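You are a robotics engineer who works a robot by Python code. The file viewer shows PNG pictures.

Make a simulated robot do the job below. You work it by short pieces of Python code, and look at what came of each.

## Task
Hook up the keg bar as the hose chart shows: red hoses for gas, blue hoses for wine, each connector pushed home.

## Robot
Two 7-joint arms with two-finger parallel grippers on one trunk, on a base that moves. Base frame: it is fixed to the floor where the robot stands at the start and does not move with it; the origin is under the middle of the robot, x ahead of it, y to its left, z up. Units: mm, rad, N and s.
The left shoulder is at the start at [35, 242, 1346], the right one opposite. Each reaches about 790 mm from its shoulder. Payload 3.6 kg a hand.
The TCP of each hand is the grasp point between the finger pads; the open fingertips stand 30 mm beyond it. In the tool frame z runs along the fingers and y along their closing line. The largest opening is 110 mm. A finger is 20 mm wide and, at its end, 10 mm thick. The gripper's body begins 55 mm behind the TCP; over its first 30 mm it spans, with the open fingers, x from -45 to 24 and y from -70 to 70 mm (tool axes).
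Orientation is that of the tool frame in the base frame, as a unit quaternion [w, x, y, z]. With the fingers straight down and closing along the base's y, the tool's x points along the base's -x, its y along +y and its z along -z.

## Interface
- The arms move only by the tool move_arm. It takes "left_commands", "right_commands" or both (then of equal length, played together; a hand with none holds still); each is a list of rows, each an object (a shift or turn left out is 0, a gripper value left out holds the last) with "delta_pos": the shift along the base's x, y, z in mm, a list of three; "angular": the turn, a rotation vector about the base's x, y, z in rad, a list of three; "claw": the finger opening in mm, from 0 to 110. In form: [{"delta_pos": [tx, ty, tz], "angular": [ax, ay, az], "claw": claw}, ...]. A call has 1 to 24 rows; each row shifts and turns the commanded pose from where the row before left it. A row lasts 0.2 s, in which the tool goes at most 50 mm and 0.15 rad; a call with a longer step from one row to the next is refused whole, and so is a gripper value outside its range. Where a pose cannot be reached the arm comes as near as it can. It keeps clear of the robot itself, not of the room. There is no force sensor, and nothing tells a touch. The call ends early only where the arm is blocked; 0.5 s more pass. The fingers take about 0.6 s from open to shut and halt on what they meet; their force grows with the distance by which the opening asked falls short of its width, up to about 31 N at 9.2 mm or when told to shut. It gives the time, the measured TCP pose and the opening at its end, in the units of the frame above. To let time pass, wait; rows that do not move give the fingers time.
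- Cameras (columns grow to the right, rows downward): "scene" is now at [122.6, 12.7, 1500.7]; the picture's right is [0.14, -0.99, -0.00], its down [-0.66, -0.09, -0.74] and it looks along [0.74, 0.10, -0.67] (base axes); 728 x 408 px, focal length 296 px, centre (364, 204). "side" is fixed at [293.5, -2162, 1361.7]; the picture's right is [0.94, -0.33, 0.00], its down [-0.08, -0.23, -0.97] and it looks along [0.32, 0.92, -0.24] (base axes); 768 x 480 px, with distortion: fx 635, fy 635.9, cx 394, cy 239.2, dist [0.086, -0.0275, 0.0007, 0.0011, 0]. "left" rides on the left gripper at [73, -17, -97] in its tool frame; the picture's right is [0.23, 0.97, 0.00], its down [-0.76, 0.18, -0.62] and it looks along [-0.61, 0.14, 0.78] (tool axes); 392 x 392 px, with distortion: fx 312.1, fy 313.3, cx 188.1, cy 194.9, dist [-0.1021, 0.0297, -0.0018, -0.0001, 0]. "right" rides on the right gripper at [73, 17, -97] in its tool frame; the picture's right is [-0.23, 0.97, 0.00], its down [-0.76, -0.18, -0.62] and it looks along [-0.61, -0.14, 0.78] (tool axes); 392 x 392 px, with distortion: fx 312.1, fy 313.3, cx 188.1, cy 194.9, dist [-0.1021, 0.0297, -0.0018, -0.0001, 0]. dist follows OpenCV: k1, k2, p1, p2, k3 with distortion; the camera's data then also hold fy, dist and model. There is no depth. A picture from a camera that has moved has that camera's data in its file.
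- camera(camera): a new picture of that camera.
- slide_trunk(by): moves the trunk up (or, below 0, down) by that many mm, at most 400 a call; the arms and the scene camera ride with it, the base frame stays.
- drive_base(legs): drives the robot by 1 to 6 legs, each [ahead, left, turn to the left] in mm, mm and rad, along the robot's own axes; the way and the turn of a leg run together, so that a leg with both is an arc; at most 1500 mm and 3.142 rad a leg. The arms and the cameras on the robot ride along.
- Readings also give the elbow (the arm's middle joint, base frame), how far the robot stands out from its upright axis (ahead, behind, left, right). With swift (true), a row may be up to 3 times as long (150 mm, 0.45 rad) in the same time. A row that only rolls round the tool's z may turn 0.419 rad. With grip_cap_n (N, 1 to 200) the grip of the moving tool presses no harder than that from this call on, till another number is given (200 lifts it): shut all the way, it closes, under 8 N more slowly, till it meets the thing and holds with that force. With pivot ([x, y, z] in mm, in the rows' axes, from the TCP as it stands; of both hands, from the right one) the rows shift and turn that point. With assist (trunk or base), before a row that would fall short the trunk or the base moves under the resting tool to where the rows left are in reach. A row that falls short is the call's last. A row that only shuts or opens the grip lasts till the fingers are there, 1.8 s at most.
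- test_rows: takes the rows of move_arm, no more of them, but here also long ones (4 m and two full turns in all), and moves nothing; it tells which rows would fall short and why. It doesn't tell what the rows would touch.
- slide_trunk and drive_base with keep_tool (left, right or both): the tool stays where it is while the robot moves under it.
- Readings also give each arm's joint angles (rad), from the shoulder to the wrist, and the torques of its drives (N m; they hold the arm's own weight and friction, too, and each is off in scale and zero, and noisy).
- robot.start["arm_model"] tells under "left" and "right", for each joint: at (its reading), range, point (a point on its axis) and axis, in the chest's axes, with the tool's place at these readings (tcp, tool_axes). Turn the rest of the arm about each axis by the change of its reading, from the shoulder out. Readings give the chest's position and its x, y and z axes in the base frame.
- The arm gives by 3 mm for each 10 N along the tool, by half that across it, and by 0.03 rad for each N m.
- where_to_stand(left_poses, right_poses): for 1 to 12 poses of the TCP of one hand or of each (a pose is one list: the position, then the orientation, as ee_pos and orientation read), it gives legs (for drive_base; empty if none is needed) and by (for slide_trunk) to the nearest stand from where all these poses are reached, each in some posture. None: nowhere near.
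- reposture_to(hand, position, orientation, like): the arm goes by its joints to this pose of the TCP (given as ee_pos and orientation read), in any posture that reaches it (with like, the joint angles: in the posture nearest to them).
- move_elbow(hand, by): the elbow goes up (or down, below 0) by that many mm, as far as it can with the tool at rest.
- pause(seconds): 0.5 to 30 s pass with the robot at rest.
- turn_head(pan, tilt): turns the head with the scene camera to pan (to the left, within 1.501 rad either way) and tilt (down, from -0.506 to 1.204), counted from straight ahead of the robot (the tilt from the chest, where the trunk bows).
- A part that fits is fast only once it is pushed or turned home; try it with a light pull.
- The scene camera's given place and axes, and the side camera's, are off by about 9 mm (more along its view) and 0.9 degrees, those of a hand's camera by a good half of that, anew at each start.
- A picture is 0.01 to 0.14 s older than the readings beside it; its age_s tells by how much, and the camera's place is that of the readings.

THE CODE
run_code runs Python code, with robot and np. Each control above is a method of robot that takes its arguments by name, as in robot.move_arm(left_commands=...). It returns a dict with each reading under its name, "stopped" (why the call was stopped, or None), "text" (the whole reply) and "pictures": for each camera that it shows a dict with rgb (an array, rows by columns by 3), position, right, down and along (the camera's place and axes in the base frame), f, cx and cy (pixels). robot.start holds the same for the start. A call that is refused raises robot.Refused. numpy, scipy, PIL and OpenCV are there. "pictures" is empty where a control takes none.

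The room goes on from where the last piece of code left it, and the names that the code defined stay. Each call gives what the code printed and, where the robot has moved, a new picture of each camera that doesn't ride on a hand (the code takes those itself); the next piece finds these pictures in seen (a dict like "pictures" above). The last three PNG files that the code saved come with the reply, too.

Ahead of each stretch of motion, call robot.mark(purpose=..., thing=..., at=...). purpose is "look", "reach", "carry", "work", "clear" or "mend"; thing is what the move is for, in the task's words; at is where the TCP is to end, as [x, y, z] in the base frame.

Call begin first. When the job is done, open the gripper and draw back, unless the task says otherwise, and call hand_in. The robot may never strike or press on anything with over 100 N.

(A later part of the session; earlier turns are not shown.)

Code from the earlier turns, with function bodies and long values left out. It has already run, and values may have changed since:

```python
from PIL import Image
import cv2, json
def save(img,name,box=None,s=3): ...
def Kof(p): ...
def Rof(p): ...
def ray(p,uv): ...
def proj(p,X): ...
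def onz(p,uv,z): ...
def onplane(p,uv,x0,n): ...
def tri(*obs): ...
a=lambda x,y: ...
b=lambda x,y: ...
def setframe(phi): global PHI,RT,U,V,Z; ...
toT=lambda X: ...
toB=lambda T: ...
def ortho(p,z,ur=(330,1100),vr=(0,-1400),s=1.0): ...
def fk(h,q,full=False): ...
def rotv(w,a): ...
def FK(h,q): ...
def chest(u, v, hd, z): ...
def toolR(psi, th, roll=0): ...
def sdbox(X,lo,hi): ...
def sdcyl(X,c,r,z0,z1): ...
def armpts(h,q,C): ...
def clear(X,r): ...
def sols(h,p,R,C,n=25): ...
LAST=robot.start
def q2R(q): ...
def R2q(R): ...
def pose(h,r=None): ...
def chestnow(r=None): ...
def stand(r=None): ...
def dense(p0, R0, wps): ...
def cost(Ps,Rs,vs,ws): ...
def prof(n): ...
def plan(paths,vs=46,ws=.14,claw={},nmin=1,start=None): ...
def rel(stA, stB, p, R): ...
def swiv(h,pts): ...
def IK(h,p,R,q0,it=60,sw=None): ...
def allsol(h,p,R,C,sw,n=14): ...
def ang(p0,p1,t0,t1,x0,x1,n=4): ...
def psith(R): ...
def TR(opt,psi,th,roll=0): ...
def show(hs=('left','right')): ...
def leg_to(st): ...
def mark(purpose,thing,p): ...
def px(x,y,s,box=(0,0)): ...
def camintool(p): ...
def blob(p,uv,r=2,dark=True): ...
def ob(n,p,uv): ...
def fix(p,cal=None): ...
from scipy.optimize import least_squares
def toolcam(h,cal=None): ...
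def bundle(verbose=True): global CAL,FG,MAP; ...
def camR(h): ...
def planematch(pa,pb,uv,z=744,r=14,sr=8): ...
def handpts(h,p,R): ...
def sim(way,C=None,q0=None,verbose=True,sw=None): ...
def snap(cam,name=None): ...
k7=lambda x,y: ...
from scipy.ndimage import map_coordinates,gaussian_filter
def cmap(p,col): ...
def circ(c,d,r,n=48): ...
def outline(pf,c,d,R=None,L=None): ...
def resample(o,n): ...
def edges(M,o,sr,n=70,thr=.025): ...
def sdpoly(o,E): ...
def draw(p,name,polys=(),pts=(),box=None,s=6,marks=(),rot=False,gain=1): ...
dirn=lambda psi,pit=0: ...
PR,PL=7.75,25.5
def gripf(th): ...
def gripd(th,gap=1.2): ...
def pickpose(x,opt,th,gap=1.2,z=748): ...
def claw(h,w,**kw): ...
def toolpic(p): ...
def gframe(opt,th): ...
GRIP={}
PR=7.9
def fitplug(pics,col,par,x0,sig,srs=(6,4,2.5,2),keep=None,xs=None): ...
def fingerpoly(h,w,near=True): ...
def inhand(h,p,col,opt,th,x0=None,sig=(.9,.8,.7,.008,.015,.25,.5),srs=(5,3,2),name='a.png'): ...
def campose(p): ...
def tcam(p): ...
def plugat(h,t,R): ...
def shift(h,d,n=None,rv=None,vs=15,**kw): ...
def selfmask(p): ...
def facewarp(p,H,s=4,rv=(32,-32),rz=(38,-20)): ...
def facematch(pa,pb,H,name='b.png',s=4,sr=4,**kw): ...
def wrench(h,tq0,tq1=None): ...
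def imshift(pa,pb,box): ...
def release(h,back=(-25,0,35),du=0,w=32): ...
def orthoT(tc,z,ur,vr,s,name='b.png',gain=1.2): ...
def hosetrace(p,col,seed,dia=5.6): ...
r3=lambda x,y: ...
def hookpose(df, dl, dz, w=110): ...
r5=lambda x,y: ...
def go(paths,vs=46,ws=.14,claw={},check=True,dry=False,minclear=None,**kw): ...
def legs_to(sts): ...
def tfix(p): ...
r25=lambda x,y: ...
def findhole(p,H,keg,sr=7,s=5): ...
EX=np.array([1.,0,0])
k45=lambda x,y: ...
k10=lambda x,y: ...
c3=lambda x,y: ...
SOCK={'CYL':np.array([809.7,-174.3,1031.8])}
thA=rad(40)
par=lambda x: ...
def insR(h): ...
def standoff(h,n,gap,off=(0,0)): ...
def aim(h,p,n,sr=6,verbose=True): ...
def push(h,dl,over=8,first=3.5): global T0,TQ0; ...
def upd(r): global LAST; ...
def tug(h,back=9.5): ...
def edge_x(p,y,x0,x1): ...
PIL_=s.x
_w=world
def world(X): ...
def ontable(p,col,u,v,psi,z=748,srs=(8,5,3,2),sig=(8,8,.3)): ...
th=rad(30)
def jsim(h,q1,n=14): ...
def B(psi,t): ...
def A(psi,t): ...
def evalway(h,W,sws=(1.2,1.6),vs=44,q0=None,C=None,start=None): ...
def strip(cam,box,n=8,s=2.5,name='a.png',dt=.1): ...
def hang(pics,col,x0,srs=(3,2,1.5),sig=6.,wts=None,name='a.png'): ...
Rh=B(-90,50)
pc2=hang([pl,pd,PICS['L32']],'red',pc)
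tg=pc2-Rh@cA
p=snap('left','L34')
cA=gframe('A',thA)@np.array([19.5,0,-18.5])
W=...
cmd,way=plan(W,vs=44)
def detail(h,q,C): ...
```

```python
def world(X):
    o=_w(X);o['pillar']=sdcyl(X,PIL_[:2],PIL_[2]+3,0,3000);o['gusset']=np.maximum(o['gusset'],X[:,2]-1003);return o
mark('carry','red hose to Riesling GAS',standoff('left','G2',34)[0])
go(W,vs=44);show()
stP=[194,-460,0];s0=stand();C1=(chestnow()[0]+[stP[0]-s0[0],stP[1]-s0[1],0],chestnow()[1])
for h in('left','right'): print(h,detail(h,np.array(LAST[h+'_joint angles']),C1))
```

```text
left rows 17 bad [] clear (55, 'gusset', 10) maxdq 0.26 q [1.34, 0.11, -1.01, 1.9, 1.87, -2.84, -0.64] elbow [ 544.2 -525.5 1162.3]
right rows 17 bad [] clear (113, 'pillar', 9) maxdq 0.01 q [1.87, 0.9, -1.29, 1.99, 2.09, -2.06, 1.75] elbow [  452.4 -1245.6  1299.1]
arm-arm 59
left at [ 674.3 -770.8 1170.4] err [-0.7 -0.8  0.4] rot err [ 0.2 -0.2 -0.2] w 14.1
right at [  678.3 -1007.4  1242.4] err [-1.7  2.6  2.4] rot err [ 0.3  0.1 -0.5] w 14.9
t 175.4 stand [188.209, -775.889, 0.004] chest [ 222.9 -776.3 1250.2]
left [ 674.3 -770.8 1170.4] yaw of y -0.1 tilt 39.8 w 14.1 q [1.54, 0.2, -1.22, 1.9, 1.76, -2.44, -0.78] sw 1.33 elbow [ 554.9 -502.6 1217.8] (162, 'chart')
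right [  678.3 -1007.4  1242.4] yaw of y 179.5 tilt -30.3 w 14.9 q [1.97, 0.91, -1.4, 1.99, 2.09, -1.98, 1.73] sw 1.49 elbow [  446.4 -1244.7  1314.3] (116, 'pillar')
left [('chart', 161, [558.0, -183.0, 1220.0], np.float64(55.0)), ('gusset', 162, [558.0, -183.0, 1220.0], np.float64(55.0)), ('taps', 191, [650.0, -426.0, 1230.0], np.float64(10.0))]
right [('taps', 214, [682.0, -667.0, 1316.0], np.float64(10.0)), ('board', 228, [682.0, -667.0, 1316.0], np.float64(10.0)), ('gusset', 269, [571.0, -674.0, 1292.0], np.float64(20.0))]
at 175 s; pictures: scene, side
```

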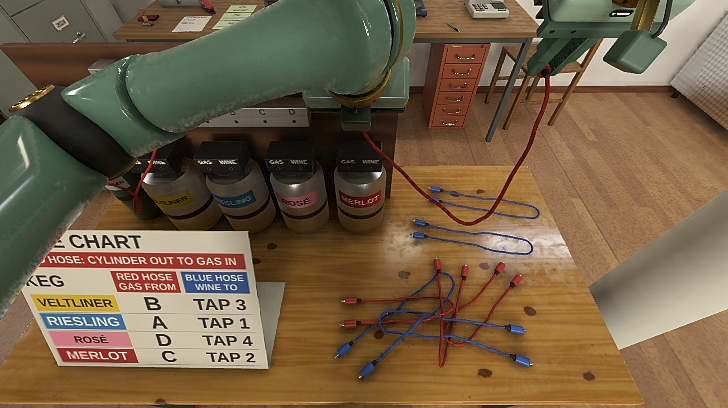

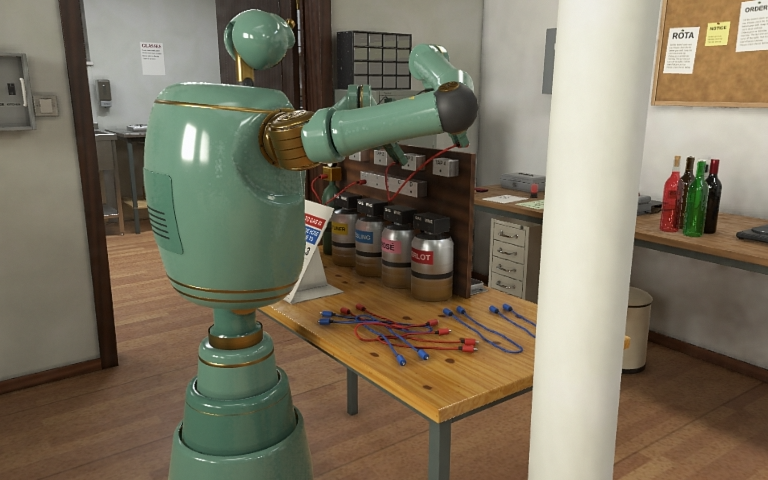

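```python
upd(robot.drive_base(legs=legs_to([stP])));show()
pS,RS=standoff('left','G2',30)
W={'left':[(pS+[-8,0,90],RS),(pS,RS)],'right':[([715,-680,1140],insR('right'))]}
go(W,vs=40);show()
p=snap('left','L35');H,dl,m,sc=aim('left',p,'G2')
draw(p,'a.png',marks=[m,proj(tfix(p),SOCK['G2'])],s=2.5,rot=True,gain=1.4)
```

```text
t 178.2 stand [189.009, -460.38, 0.003] chest [ 228.8 -462.1 1250. ]
left [ 680.9 -455.7 1170.6] yaw of y 0.0 tilt 39.5 w 14.1 q [1.54, 0.2, -1.22, 1.9, 1.76, -2.44, -0.78] sw 1.33 elbow [ 556.2 -182.5 1221.4] (161, 'chart')
right [ 683.8 -691.6 1240.9] yaw of y 179.6 tilt -30.1 w 14.9 q [1.97, 0.91, -1.4, 1.99, 2.09, -1.98, 1.73] sw 1.49 elbow [ 451.6 -932.  1317.9] (214, 'taps')
left rows 6 bad [] clear (40, 'chart', 6) maxdq 0.15 q [1.24, 0.28, -1.47, 1.74, 1.06, -1.84, -1.12] elbow [ 529.1 -162.5 1123. ]
right rows 6 bad [] clear (127, 'taps', 6) maxdq 0.07 q [1.69, 0.88, -1.41, 1.99, 1.74, -1.8, 1.67] elbow [ 470.9 -924.4 1257.4]
arm-arm 104
left at [ 715.  -444.   978.2] err [-0.1  0.3  0.1] rot err [ 0.2  0.1 -0.1] w 14.1
right at [ 717.  -682.6 1141.1] err [ 2.  -2.6  1.1] rot err [-0.  -0.2  0.3] w 14.9
t 180.3 stand [189.074, -460.505, 0.003] chest [ 228.8 -461.7 1250. ]
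left [ 715.  -444.   978.2] yaw of y 0.0 tilt 39.5 w 14.1 q [1.14, 0.26, -1.36, 1.74, 1.01, -1.91, -1.18] sw 1.20 elbow [ 517.1 -167.4 1097. ] (39, 'chart')
right [ 717.  -682.6 1141.1] yaw of y -179.8 tilt -30.6 w 14.9 q [1.71, 0.88, -1.44, 1.99, 1.74, -1.78, 1.66] sw 1.50 elbow [ 466.7 -925.6 1259.2] (127, 'taps')
G2 hole [ 775.3 -444.4  958.7] map [ 774.5 -444.2  958.4] score 0.91 plug face [ 744.4 -444.1  957.7] dir [1.0, -0.002, -0.001] delta [30.9 -0.3  1. ]
at 180 s; pictures: scene, side, a.png
```

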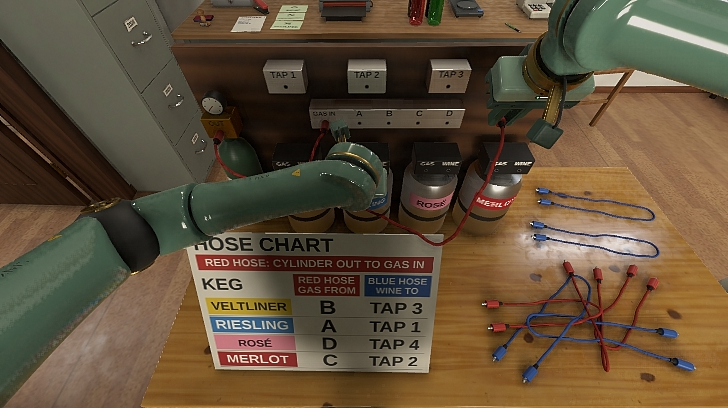

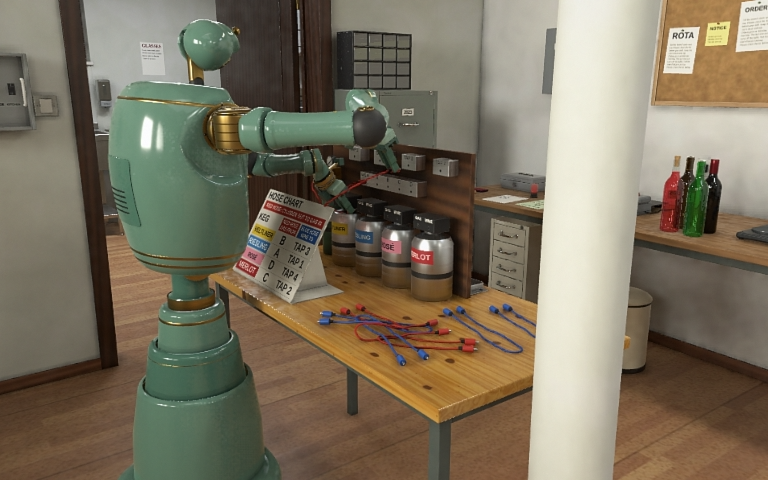

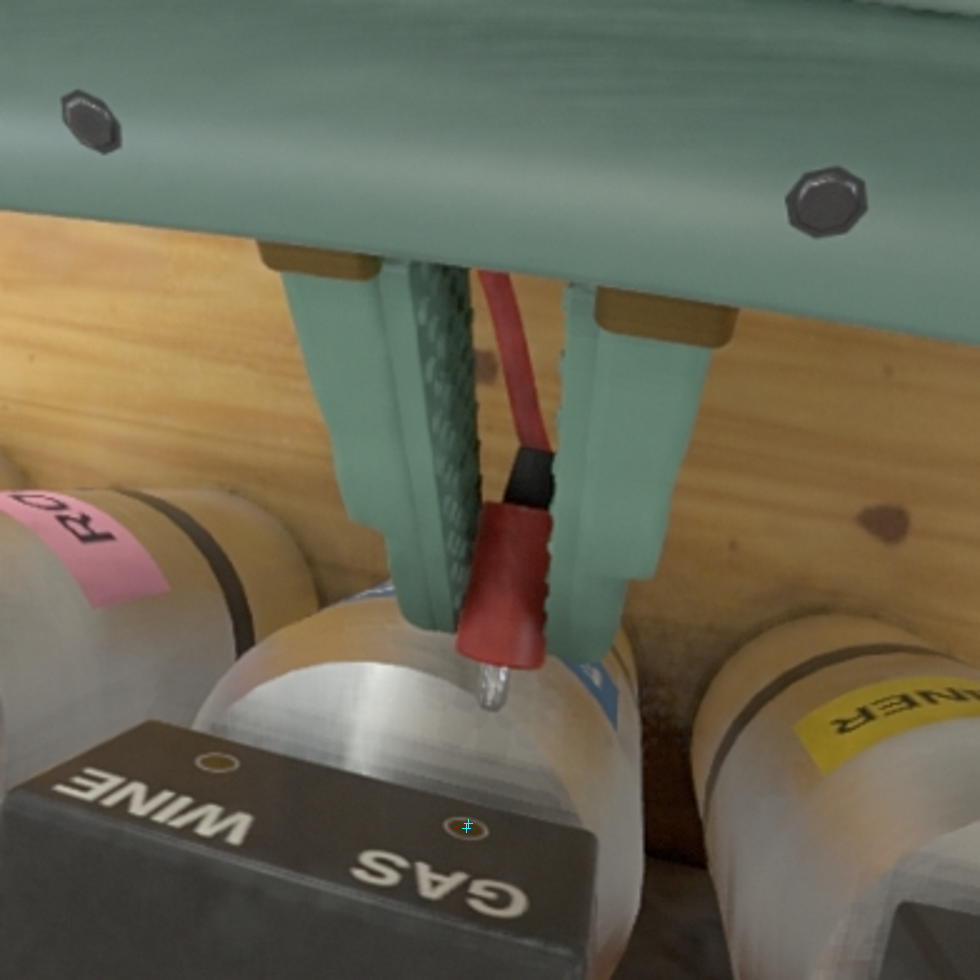

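```python
mark('work','red hose into Riesling GAS',standoff('left','G2',0)[0])
def testpush(h,d):
    tx=robot.test_rows(**{h+'_commands':[{'delta_pos':toB([d/3,0,0]).tolist()}]*3})['text'];print(tx);return 'every row is in reach' in tx
testpush('left',dl[0]+10)
shift('left',dl-[15,0,0],vs=9)
p2=snap('left','L36');H2,dl2,m2,sc=aim('left',p2,'G2');print(tri((tcam(p),m),(tcam(p2),m2)))
draw(p2,'a.png',marks=[m2],box=(120,40,280,200),s=5,gain=1.4)
```

```text
every row is in reach
left asked [15.9 -0.3  1. ] moved [15.9 -0.4 -0.4] at [ 731.  -444.4  977.8] w 14.1
G2 hole [ 775.3 -445.   958.6] map [ 774.5 -444.2  958.4] score 0.52 plug face [ 760.4 -444.9  958.4] dir [1.0, -0.003, -0.0] delta [14.9 -0.1  0.2]
(array([ 775.1, -444.6,  959.1]), array([0.3, 0.3]))
at 181 s; pictures: scene, side, a.png
```

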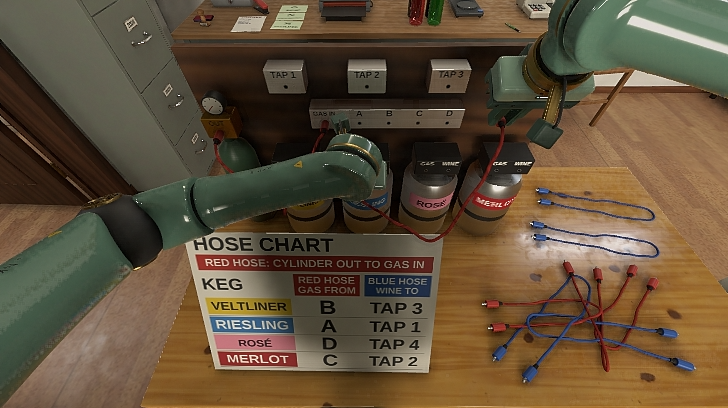

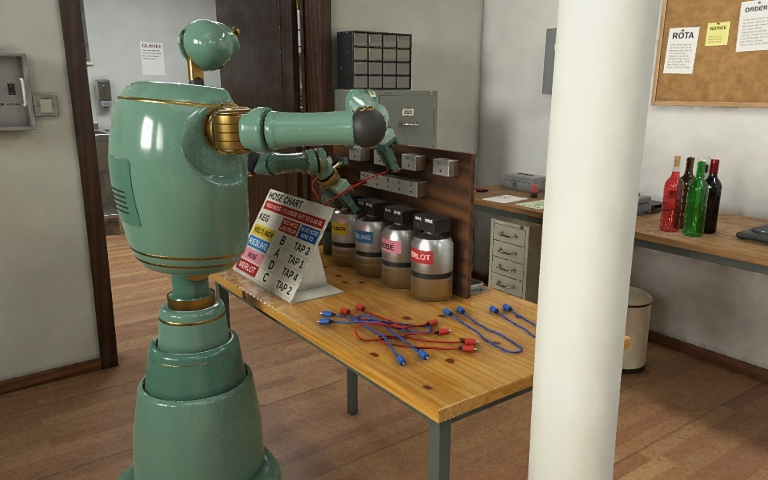

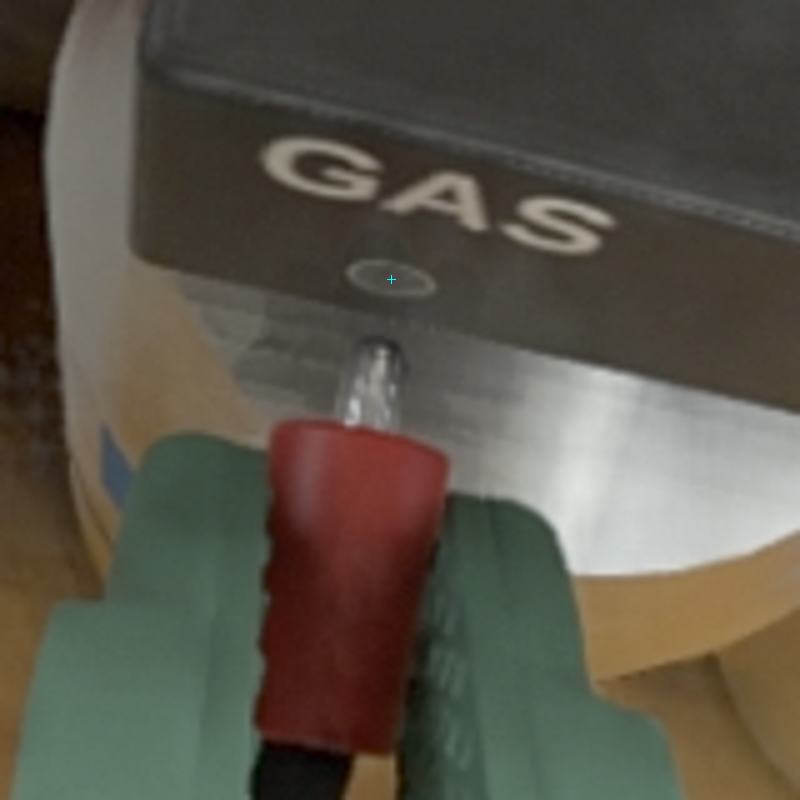

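```python
push('left',np.array([dl2[0],0,.4]),over=8)
p3=snap('left','L37');print('face',plugat('left',*campose(p3))[0]);g0=dict(GRIP['left'])
print('plug shift in image',imshift(p2,p3,(175,140,205,195)))
draw(p3,'a.png',box=(120,60,280,220),s=5,gain=1.4)
```

```text
left asked 22.9 moved [16.4  0.1  0.1] force [12.2  0.8  2.1] w 14.1
face [ 776.  -444.9  958.2]
plug shift in image [-0.1, -0.11, 0.94]
at 183 s; pictures: scene, side, a.png
```

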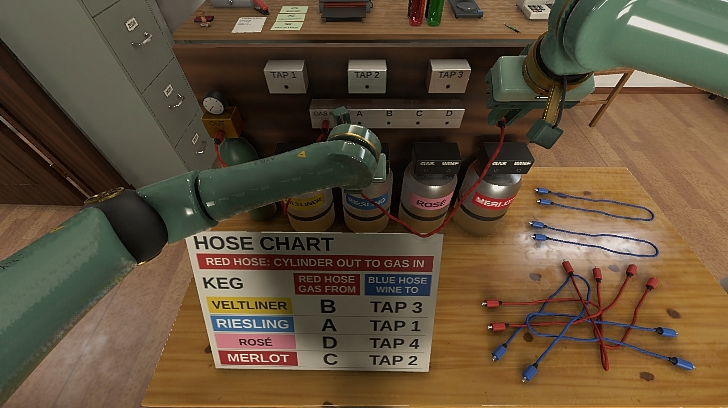

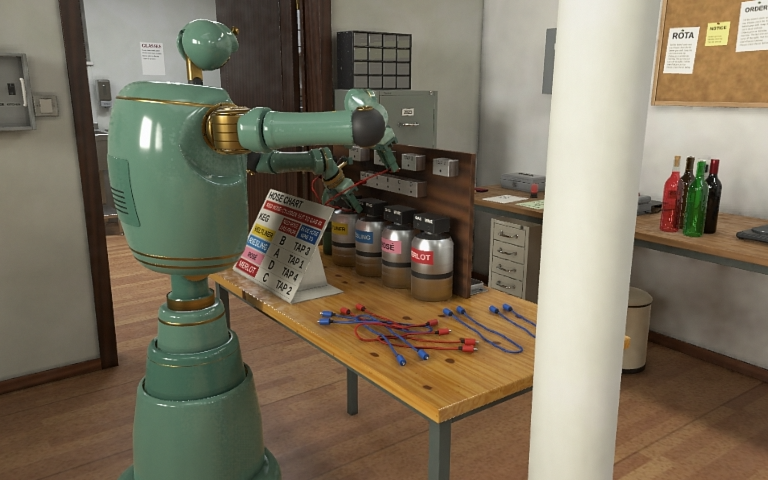

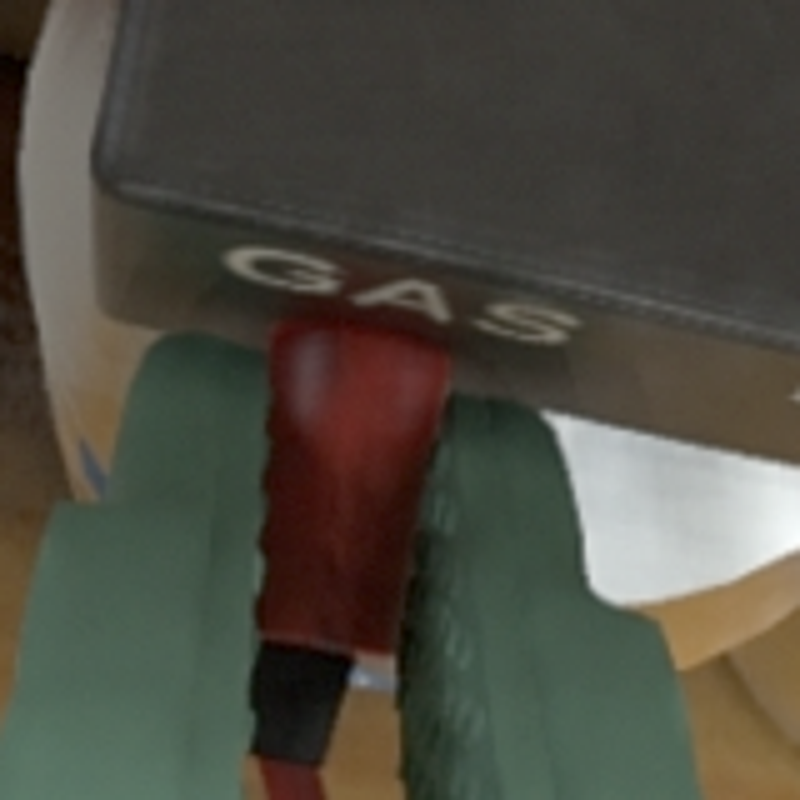

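```python
shift('left',[3.5,0,0],n=1);print(wrench('left',TQ0)[0])
p4=snap('left','L38');print('face',plugat('left',*campose(p4))[0],'label shift',imshift(p3,p4,(160,100,240,125)),'plug shift',imshift(p3,p4,(175,140,205,195)))
```

```text
left asked [3.5 0.  0. ] moved [ 0.2 -0.1  0.3] at [ 747.6 -444.4  978.2] w 14.1
[20.3 -0.7  1.2]
face [ 776.4 -445.   958.1] label shift [0.23, 0.7, 0.93] plug shift [-0.02, 0.06, 0.98]
at 183 s; pictures: scene, side
```

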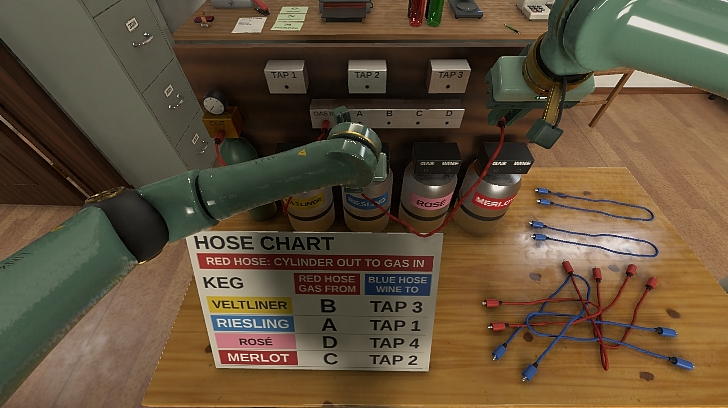

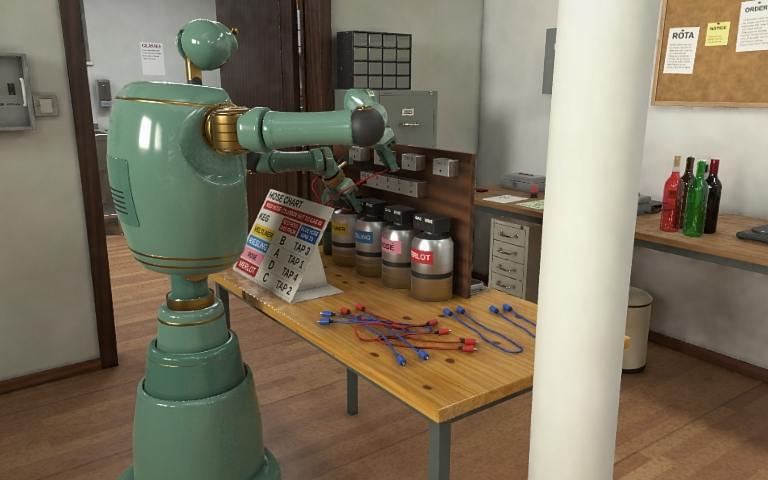

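```python
tug('left',13.5)
p5=snap('left','L39');print('face',plugat('left',*campose(p5))[0],'label shift',imshift(p4,p5,(160,100,240,125)),'plug shift',imshift(p4,p5,(175,140,205,195)))
draw(p5,'a.png',box=(120,60,280,220),s=5,gain=1.4)
```

```text
left tug: moved [-0.5  0.1 -0.6] force [-2.8  0.6  4.1]
face [ 776.4 -444.7  958.3] label shift [0.64, -1.14, 0.93] plug shift [0.03, 0.07, 0.98]
at 184 s; pictures: scene, side, a.png
```

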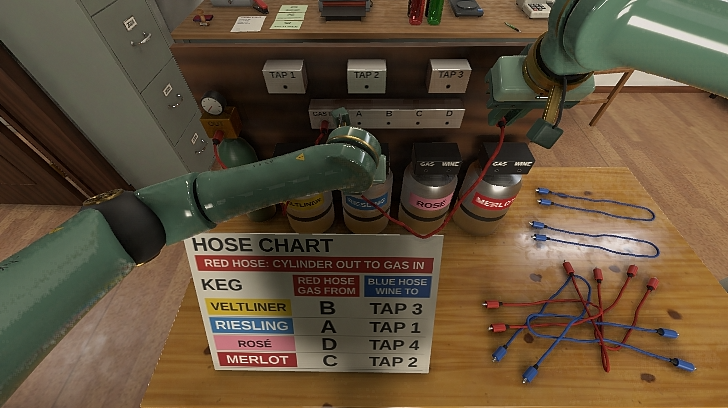

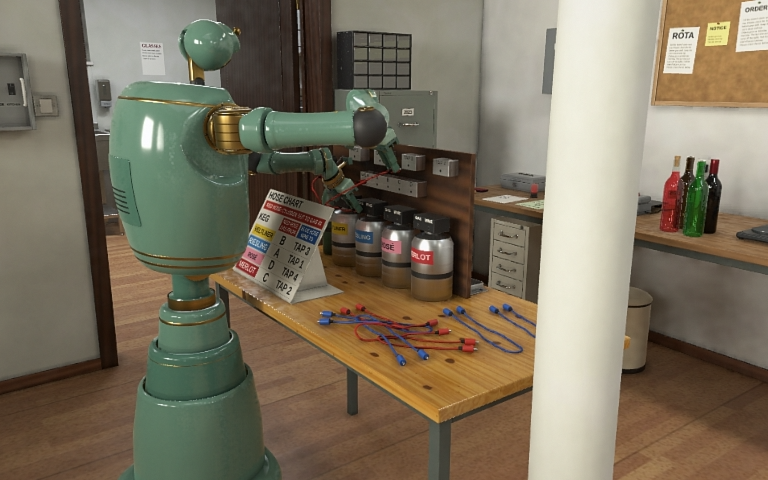

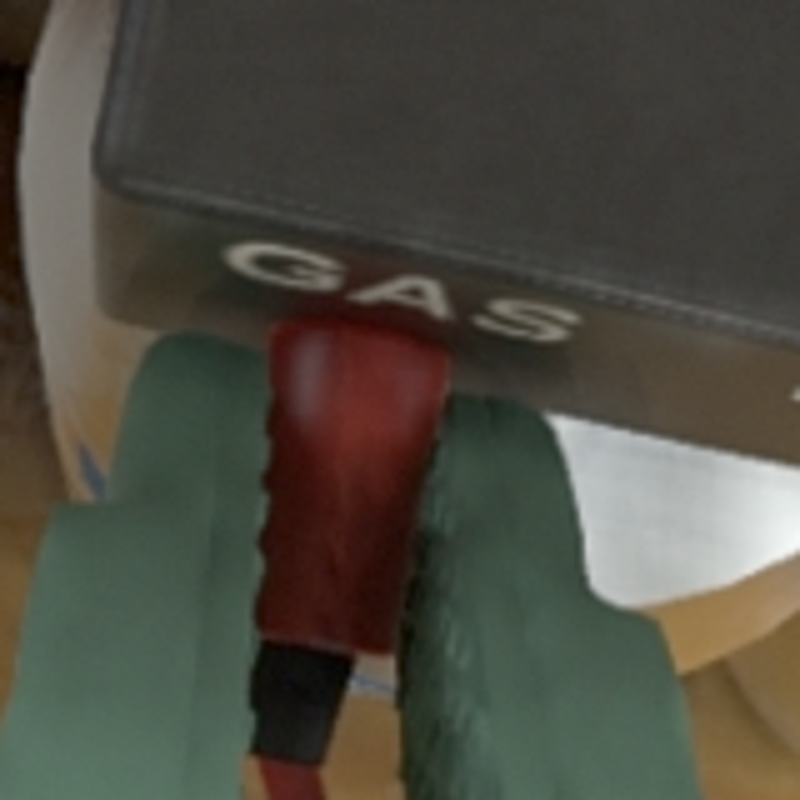

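```python
mark('clear','red hose at Riesling GAS',[670,-200,1150])
release('left')
pL,RL=pose('left');pS,RS=standoff('right','A',35,(8,0))
go({'left':[(pL+[-24,0,34],RL),(pL+[-45,30,100],RL)]},vs=35)
mark('carry','red hose to manifold A',pS)
W={'left':[([680,-300,1130],A(0,38)),([660,-190,1140],A(0,35))],'right':[([735,-580,1115],RS),(pS+[-15,-20,18],RS),(pS,RS)]}
go(W,vs=40);show()
p=snap('right','R17');inhand('right',p,'red','B',th,x0=GRIP['right']['x'][:3],name='b.png');H,dl,m,sc=aim('right',p,'A')
draw(p,'a.png',marks=[m,proj(tfix(p),SOCK['A'])],s=2.5,rot=True,gain=1.4)
```

```text
left open 32.1 [ 743.1 -444.8  978.6]
left rows 5 bad [] clear (49, 'gusset', 0) maxdq 0.12 q [1.28, 0.34, -1.24, 1.96, 1.37, -2.22, -1.03] elbow [ 531.8 -141.2 1144. ]
arm-arm 130
left at [ 699.3 -412.7 1079.2] err [1.1 2.  0.6] rot err [-0.  -0.1 -0.3] w 32.1
left rows 8 bad [] clear (82, 'gusset', 0) maxdq 0.11 q [1.19, 1.04, -0.83, 2.26, 1.72, -2.05, -1.46] elbow [ 412.8   38.6 1184.3]
right rows 8 bad [] clear (56, 'taps', 8) maxdq 0.13 q [1.55, 0.12, -1.49, 1.38, 1.47, -1.74, 1.81] elbow [ 559.  -709.6 1214.8]
arm-arm 117
left at [ 659.4 -194.2 1140.7] err [-0.6 -4.2  0.7] rot err [-0.3  0.2  0.2] w 32.1
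right at [ 769.4 -444.6 1057.8] err [-2.6  0.4 -1. ] rot err [ 0.   0.1 -0.1] w 14.9
t 188.2 stand [190.985, -461.428, 0.001] chest [ 227.8 -460.9 1250.2]
left [ 659.4 -194.2 1140.7] yaw of y 0.2 tilt 34.8 w 32.1 q [1.22, 1.04, -0.85, 2.26, 1.73, -2.04, -1.44] sw 1.21 elbow [ 414.4   39.2 1188.7] (160, 'chart')
right [ 769.4 -444.6 1057.8] yaw of y 179.9 tilt -30.3 w 14.9 q [1.59, 0.13, -1.55, 1.4, 1.5, -1.7, 1.83] sw 1.57 elbow [ 558.9 -710.6 1229.9] (59, 'taps')
right in hand f,l,up [ 14.9   0.2 -23.9] prior [ 15.1   0.1 -23.6] yaw,pitch [ 0.2 -0.2] R,L [ 7.7 25.5] res 0.54 29
A hole [ 834.8 -452.7 1034.9] map [ 835.  -452.9 1035.3] score 0.99 plug face [ 797.4 -444.3 1034.3] dir [1.0, 0.003, 0.001] delta [37.4 -8.4  0.5]
at 188 s; pictures: scene, side, b.png, a.png
```

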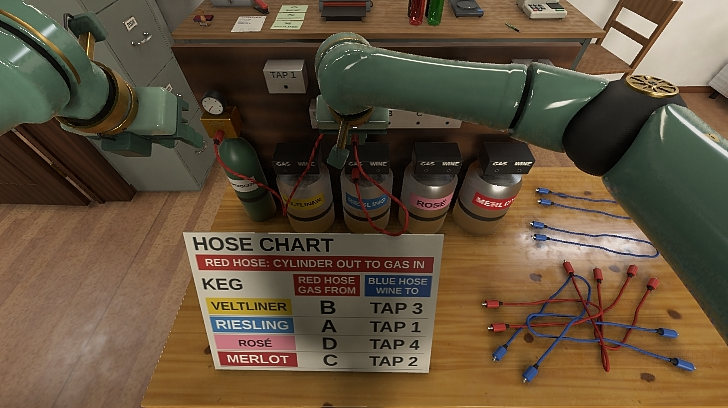

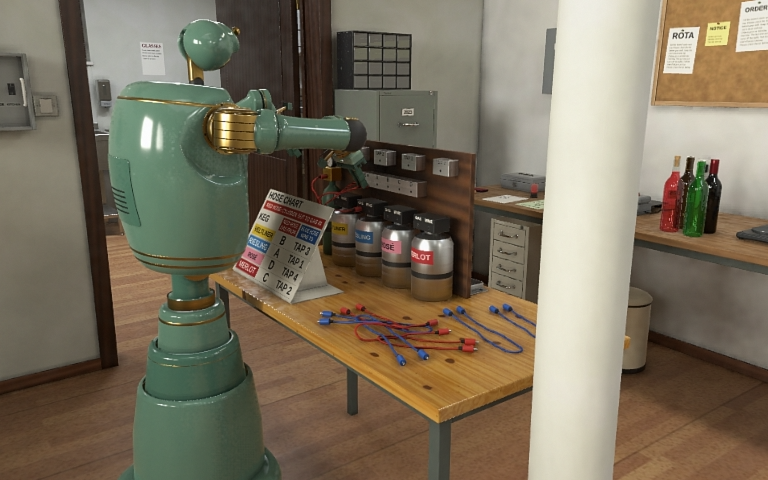

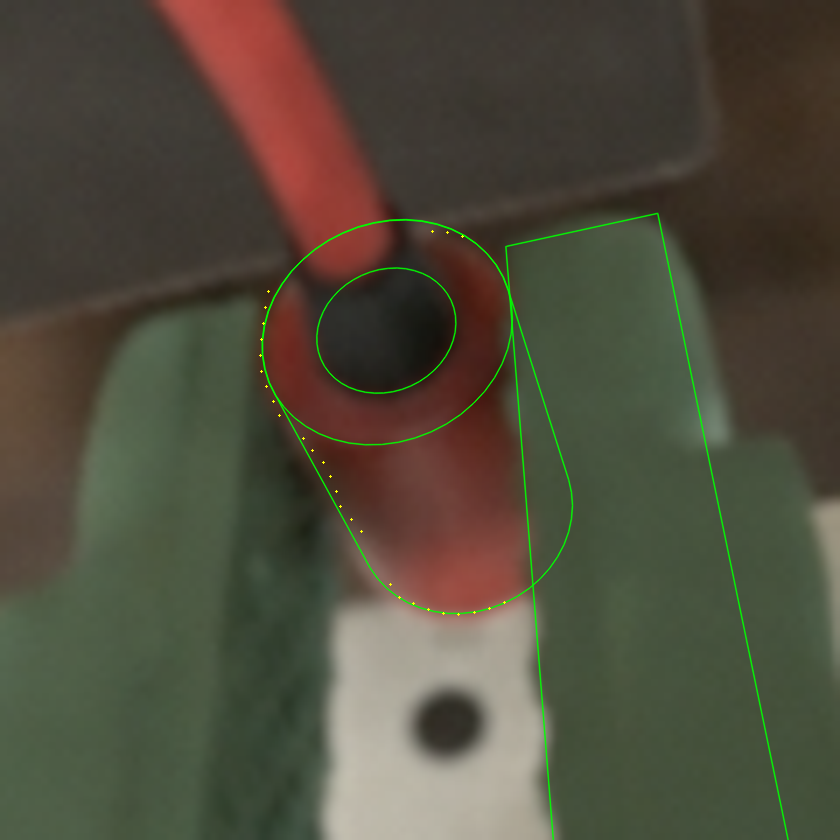

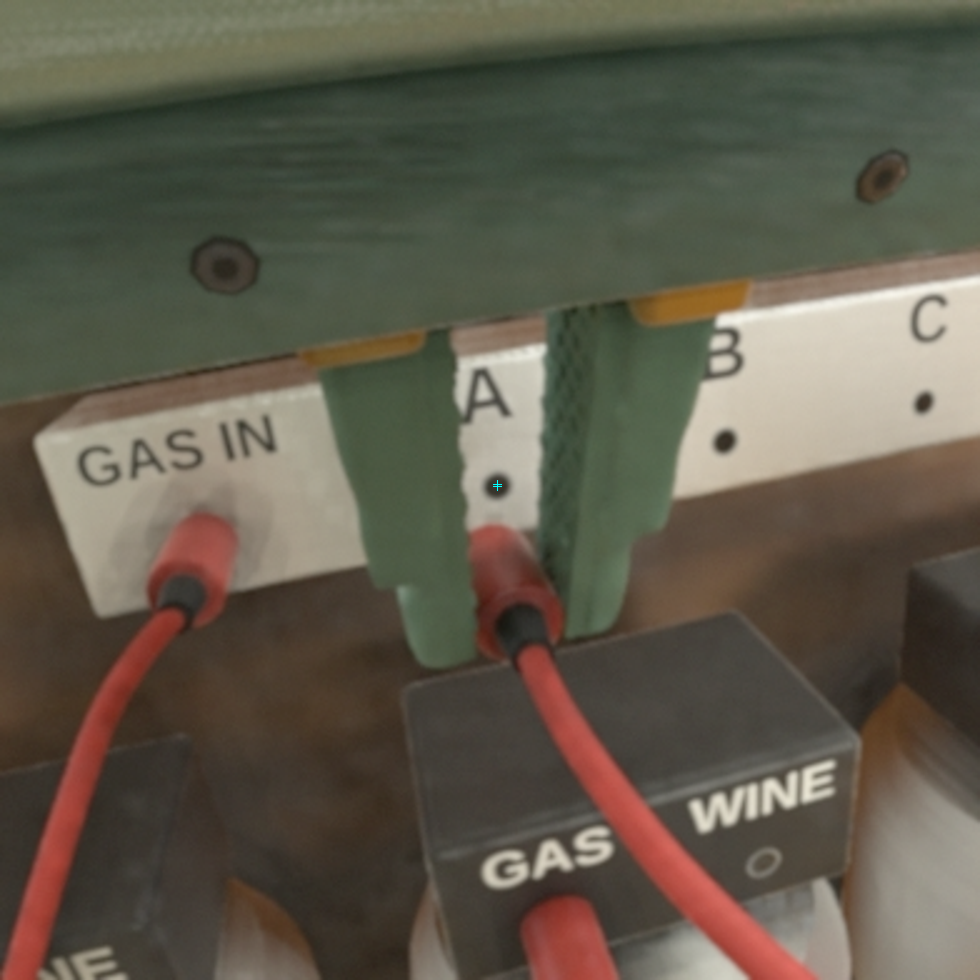

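```python
mark('work','red hose into manifold A',standoff('right','A',0)[0])
testpush('right',dl[0]+11)
shift('right',dl-[15,0,0],vs=10)
p2=snap('right','R18');dd,sc=facematch(p,p2,H);f2=plugat('right',*campose(p2))[0];print(dd,sc,'delta',H+dd-f2,H-f2)
```

```text
every row is in reach
right asked [22.4 -8.4  0.5] moved [22.2 -7.6  2.6] at [ 791.7 -452.2 1060.4] w 14.9
[ 0.  -0.5  1.6] 0.9527941930029681 delta [14.7 -0.5 -0.3] [14.7  0.  -1.9]
at 189 s; pictures: scene, side, b.png
```

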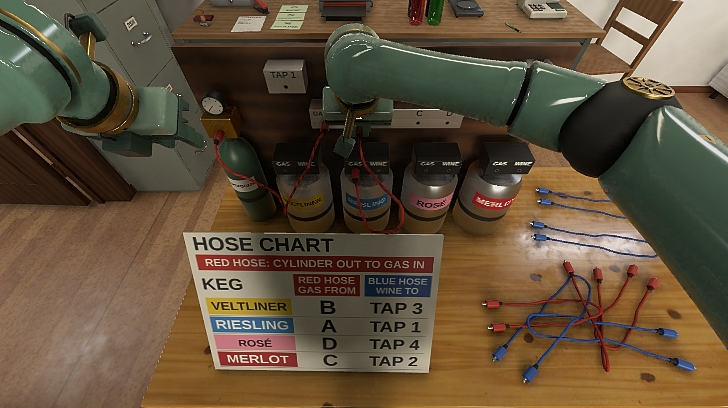

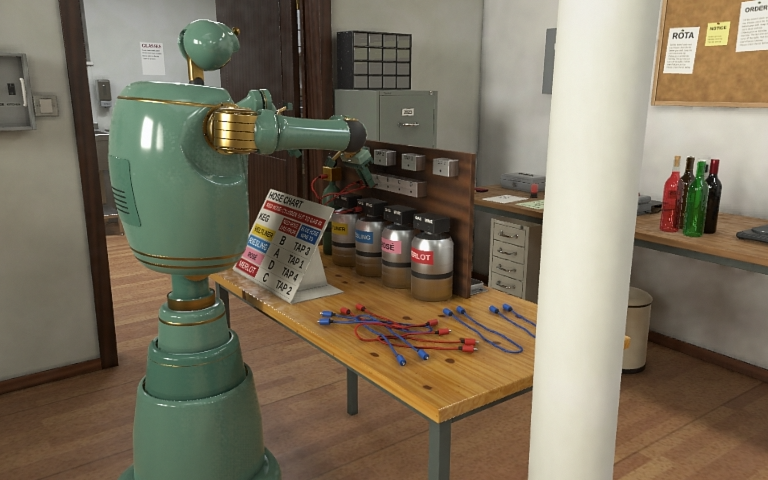

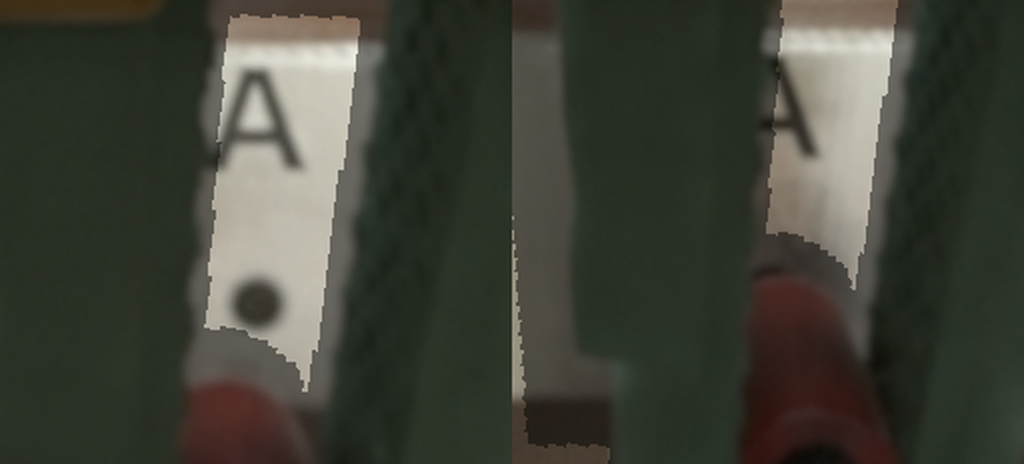

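```python
push('right',np.array([14.7,-.4,-.5]),over=10.5)
p3=snap('right','R19');print('face',plugat('right',*campose(p3))[0]);print('plug shift in image',imshift(p2,p3,(165,120,200,175)))
draw(p3,'a.png',s=2.5,rot=True,gain=1.4)
```

```text
right asked 25.2 moved [14.6 -1.6 -1.4] force [30.1  4.3  2. ] w 14.9
face [ 832.6 -453.2 1035.7]
plug shift in image [0.01, -0.31, 0.94]
at 191 s; pictures: scene, side, a.png
```

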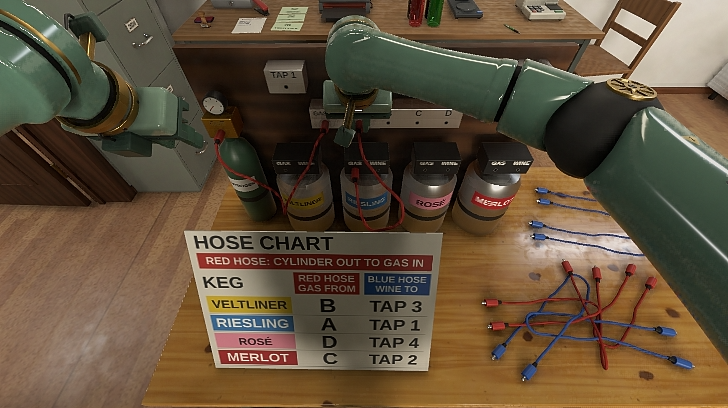

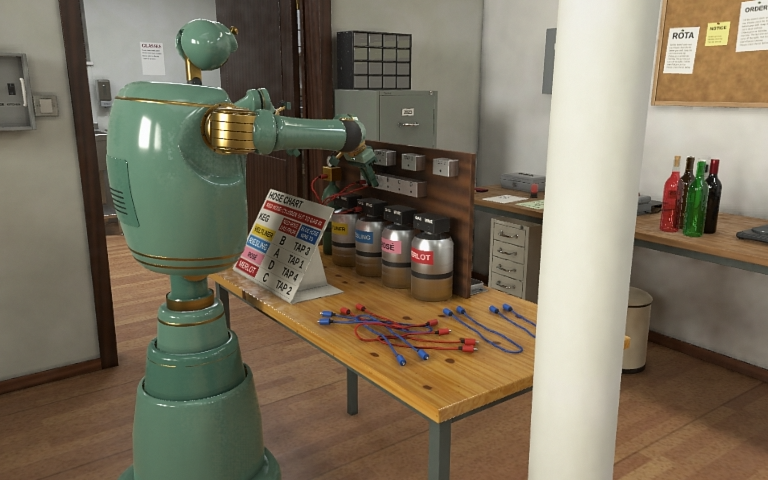

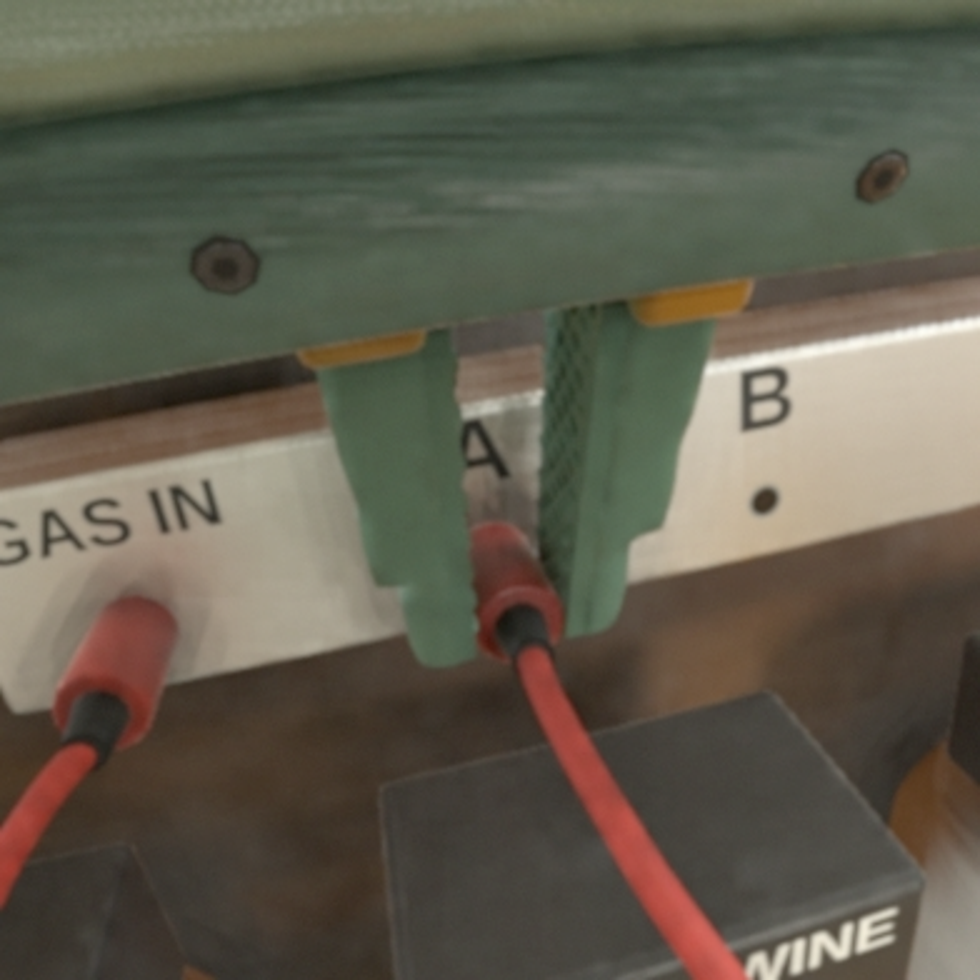

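```python
from scipy.optimize import minimize
def facepose(pa,pb,H,rv=(95,-85),rz=(33,-18),s=2):
    # shift of camera b (table frame) that makes the flat face look as in picture a
    vs=H[1]+np.arange(rv[0],rv[1],-1/s);zs=H[2]+np.arange(rz[0],rz[1],-1/s);VV,ZZ=np.meshgrid(vs,zs);X=np.stack([np.full_like(VV,H[0]),VV,ZZ],-1).reshape(-1,3)
    def prep(p):
        I=np.asarray(p['rgb'],float);m=selfmask(p)&((cmap(p,'red')<-.02)&(cmap(p,'blue')<.06)).astype(np.uint8);m=cv2.erode(m,np.ones((7,7),np.uint8)).astype(float);g=np.log(I.mean(2)+10)
        f=lambda sg:gaussian_filter(g*m,sg)/(gaussian_filter(m,sg)+1e-6);return (f(1.)-f(5))*m,m
    def samp(I,m,tc,d):
        uv=proj(tc,X-d);return map_coordinates(I,uv.T[::-1],order=1),map_coordinates(m,uv.T[::-1],order=1)
    ta,tb=tcam(pa),tcam(pb);a_,ma=samp(*prep(pa),ta,0);Ib,mb=prep(pb)
    def c(d):
        b_,m=samp(Ib,mb,tb,d);w=ma*m;return -(w*a_*b_).sum()/np.sqrt((w*a_*a_).sum()*(w*b_*b_).sum())
    r=minimize(c,np.zeros(3),method='Nelder-Mead',options=dict(initial_simplex=np.r_[np.zeros((1,3)),np.eye(3)*1.5],xatol=.05,fatol=1e-5));return r.x,-r.fun
d,sc=facepose(p,p3,H);print(d,sc,'face',plugat('right',*campose(p3))[0]+d,'hole',H)
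d,sc=facepose(p,p2,H);print(d,sc,'face',plugat('right',*campose(p2))[0]+d)
print(detail('right',np.array(LAST['right_joint angles']),chestnow()))
```

```text
[-0.2  0.8 -0.4] 0.8991754473842158 face [ 832.5 -452.4 1035.3] hole [ 834.8 -452.7 1034.9]
[-0.1  0.4 -1.7] 0.8854138300152016 face [ 820.  -452.4 1035.1]
[('taps', 20, [805.0, -478.0, 1135.0], np.float64(10.0)), ('board', 57, [805.0, -478.0, 1135.0], np.float64(10.0)), ('keg', 112, [762.0, -513.0, 1111.0], np.float64(10.0))]
at 191 s; pictures: none, as the robot has not moved
```

```python
def seatfit(p,col,S,d=0,free=(3,.05,.05),srs=(4,3,2),usemask=True,k=40):
    tc=tcam(p) if p['cam'] in('left','right') else tfix(p);M=cmap(p,col);x0=np.array(S,float)-d-[PL/2,0,0];x=x0.copy();sg=np.array(free)
    g=GRIP.pop(p['cam'],None);m=selfmask(p) if p['cam'] in('left','right') else None
    if g: GRIP[p['cam']]=g
    for sr in srs:
        E=edges(M,outline(tc,x,EX),sr)
        if m is not None: E=E[m[np.clip(E[:,1].round().astype(int),0,391),np.clip(E[:,0].round().astype(int),0,391)]>0]
        w=1
        for it in range(3):
            x=least_squares(lambda y:np.r_[w*sdpoly(outline(tc,y,EX),E),(y-x0)/sg],x,max_nfev=15).x;w=1/np.sqrt(1+(sdpoly(outline(tc,x,EX),E)/.6)**2)
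    c=proj(tc,x);im=draw(p,None,[outline(tc,x,EX)],[E],(int(c[0])-k,int(c[1])-k,int(c[0])+k,int(c[1])+k),240/k,gain=1.3)
    return x-x0,float(np.median(np.abs(sdpoly(outline(tc,x,EX),E)))),im
d3=facepose(p,p3,H)[0];ims=[]
for nm,pp,S_,d_ in(('IN R17',p,H+[0,70,0],0),('IN R19',p3,H+[0,70,0],d3),('A R19',p3,H,d3)):
    x_,r_,im=seatfit(pp,'red',S_,d_,(3,.5,.05));print(nm,x_,r_);ims.append(im)
Image.fromarray(np.hstack(ims)).save('a.png');print(PL,PR)
```

```text
IN R17 [-1.   0.2 -0. ] 0.45371126908807646
IN R19 [-1.   0.4 -0. ] 0.7331289089621819
A R19 [-0.8 -0.2 -0. ] 0.3094092607951757
25.5 7.9
at 191 s; pictures: a.png
```

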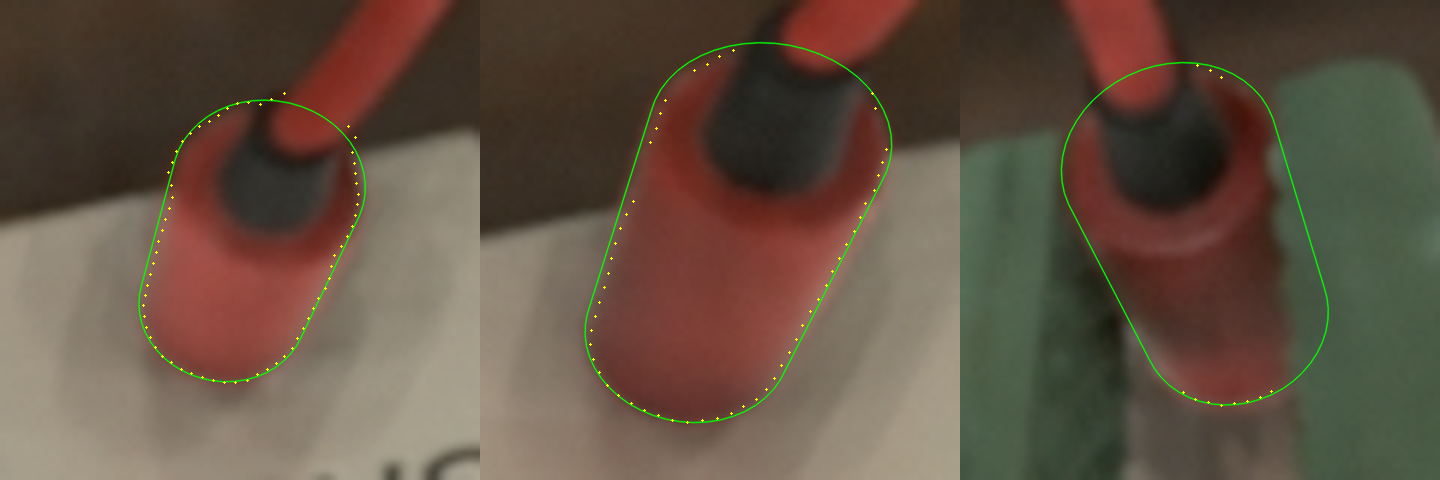

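```python
tug('right',15)
p4=snap('right','R20');d4=facepose(p,p4,H)[0];print('seat',seatfit(p4,'red',H,d4,(3,.5,.05))[:2],'face',plugat('right',*campose(p4))[0]+d4)
```

```text
right tug: moved [-1.  -0.1  1.4] force [-0.7 -0.6 -0.8]
seat (array([-1.3, -0.3, -0. ]), 0.5259783775332791) face [ 832.1 -452.5 1035.3]
at 192 s; pictures: scene, side
```

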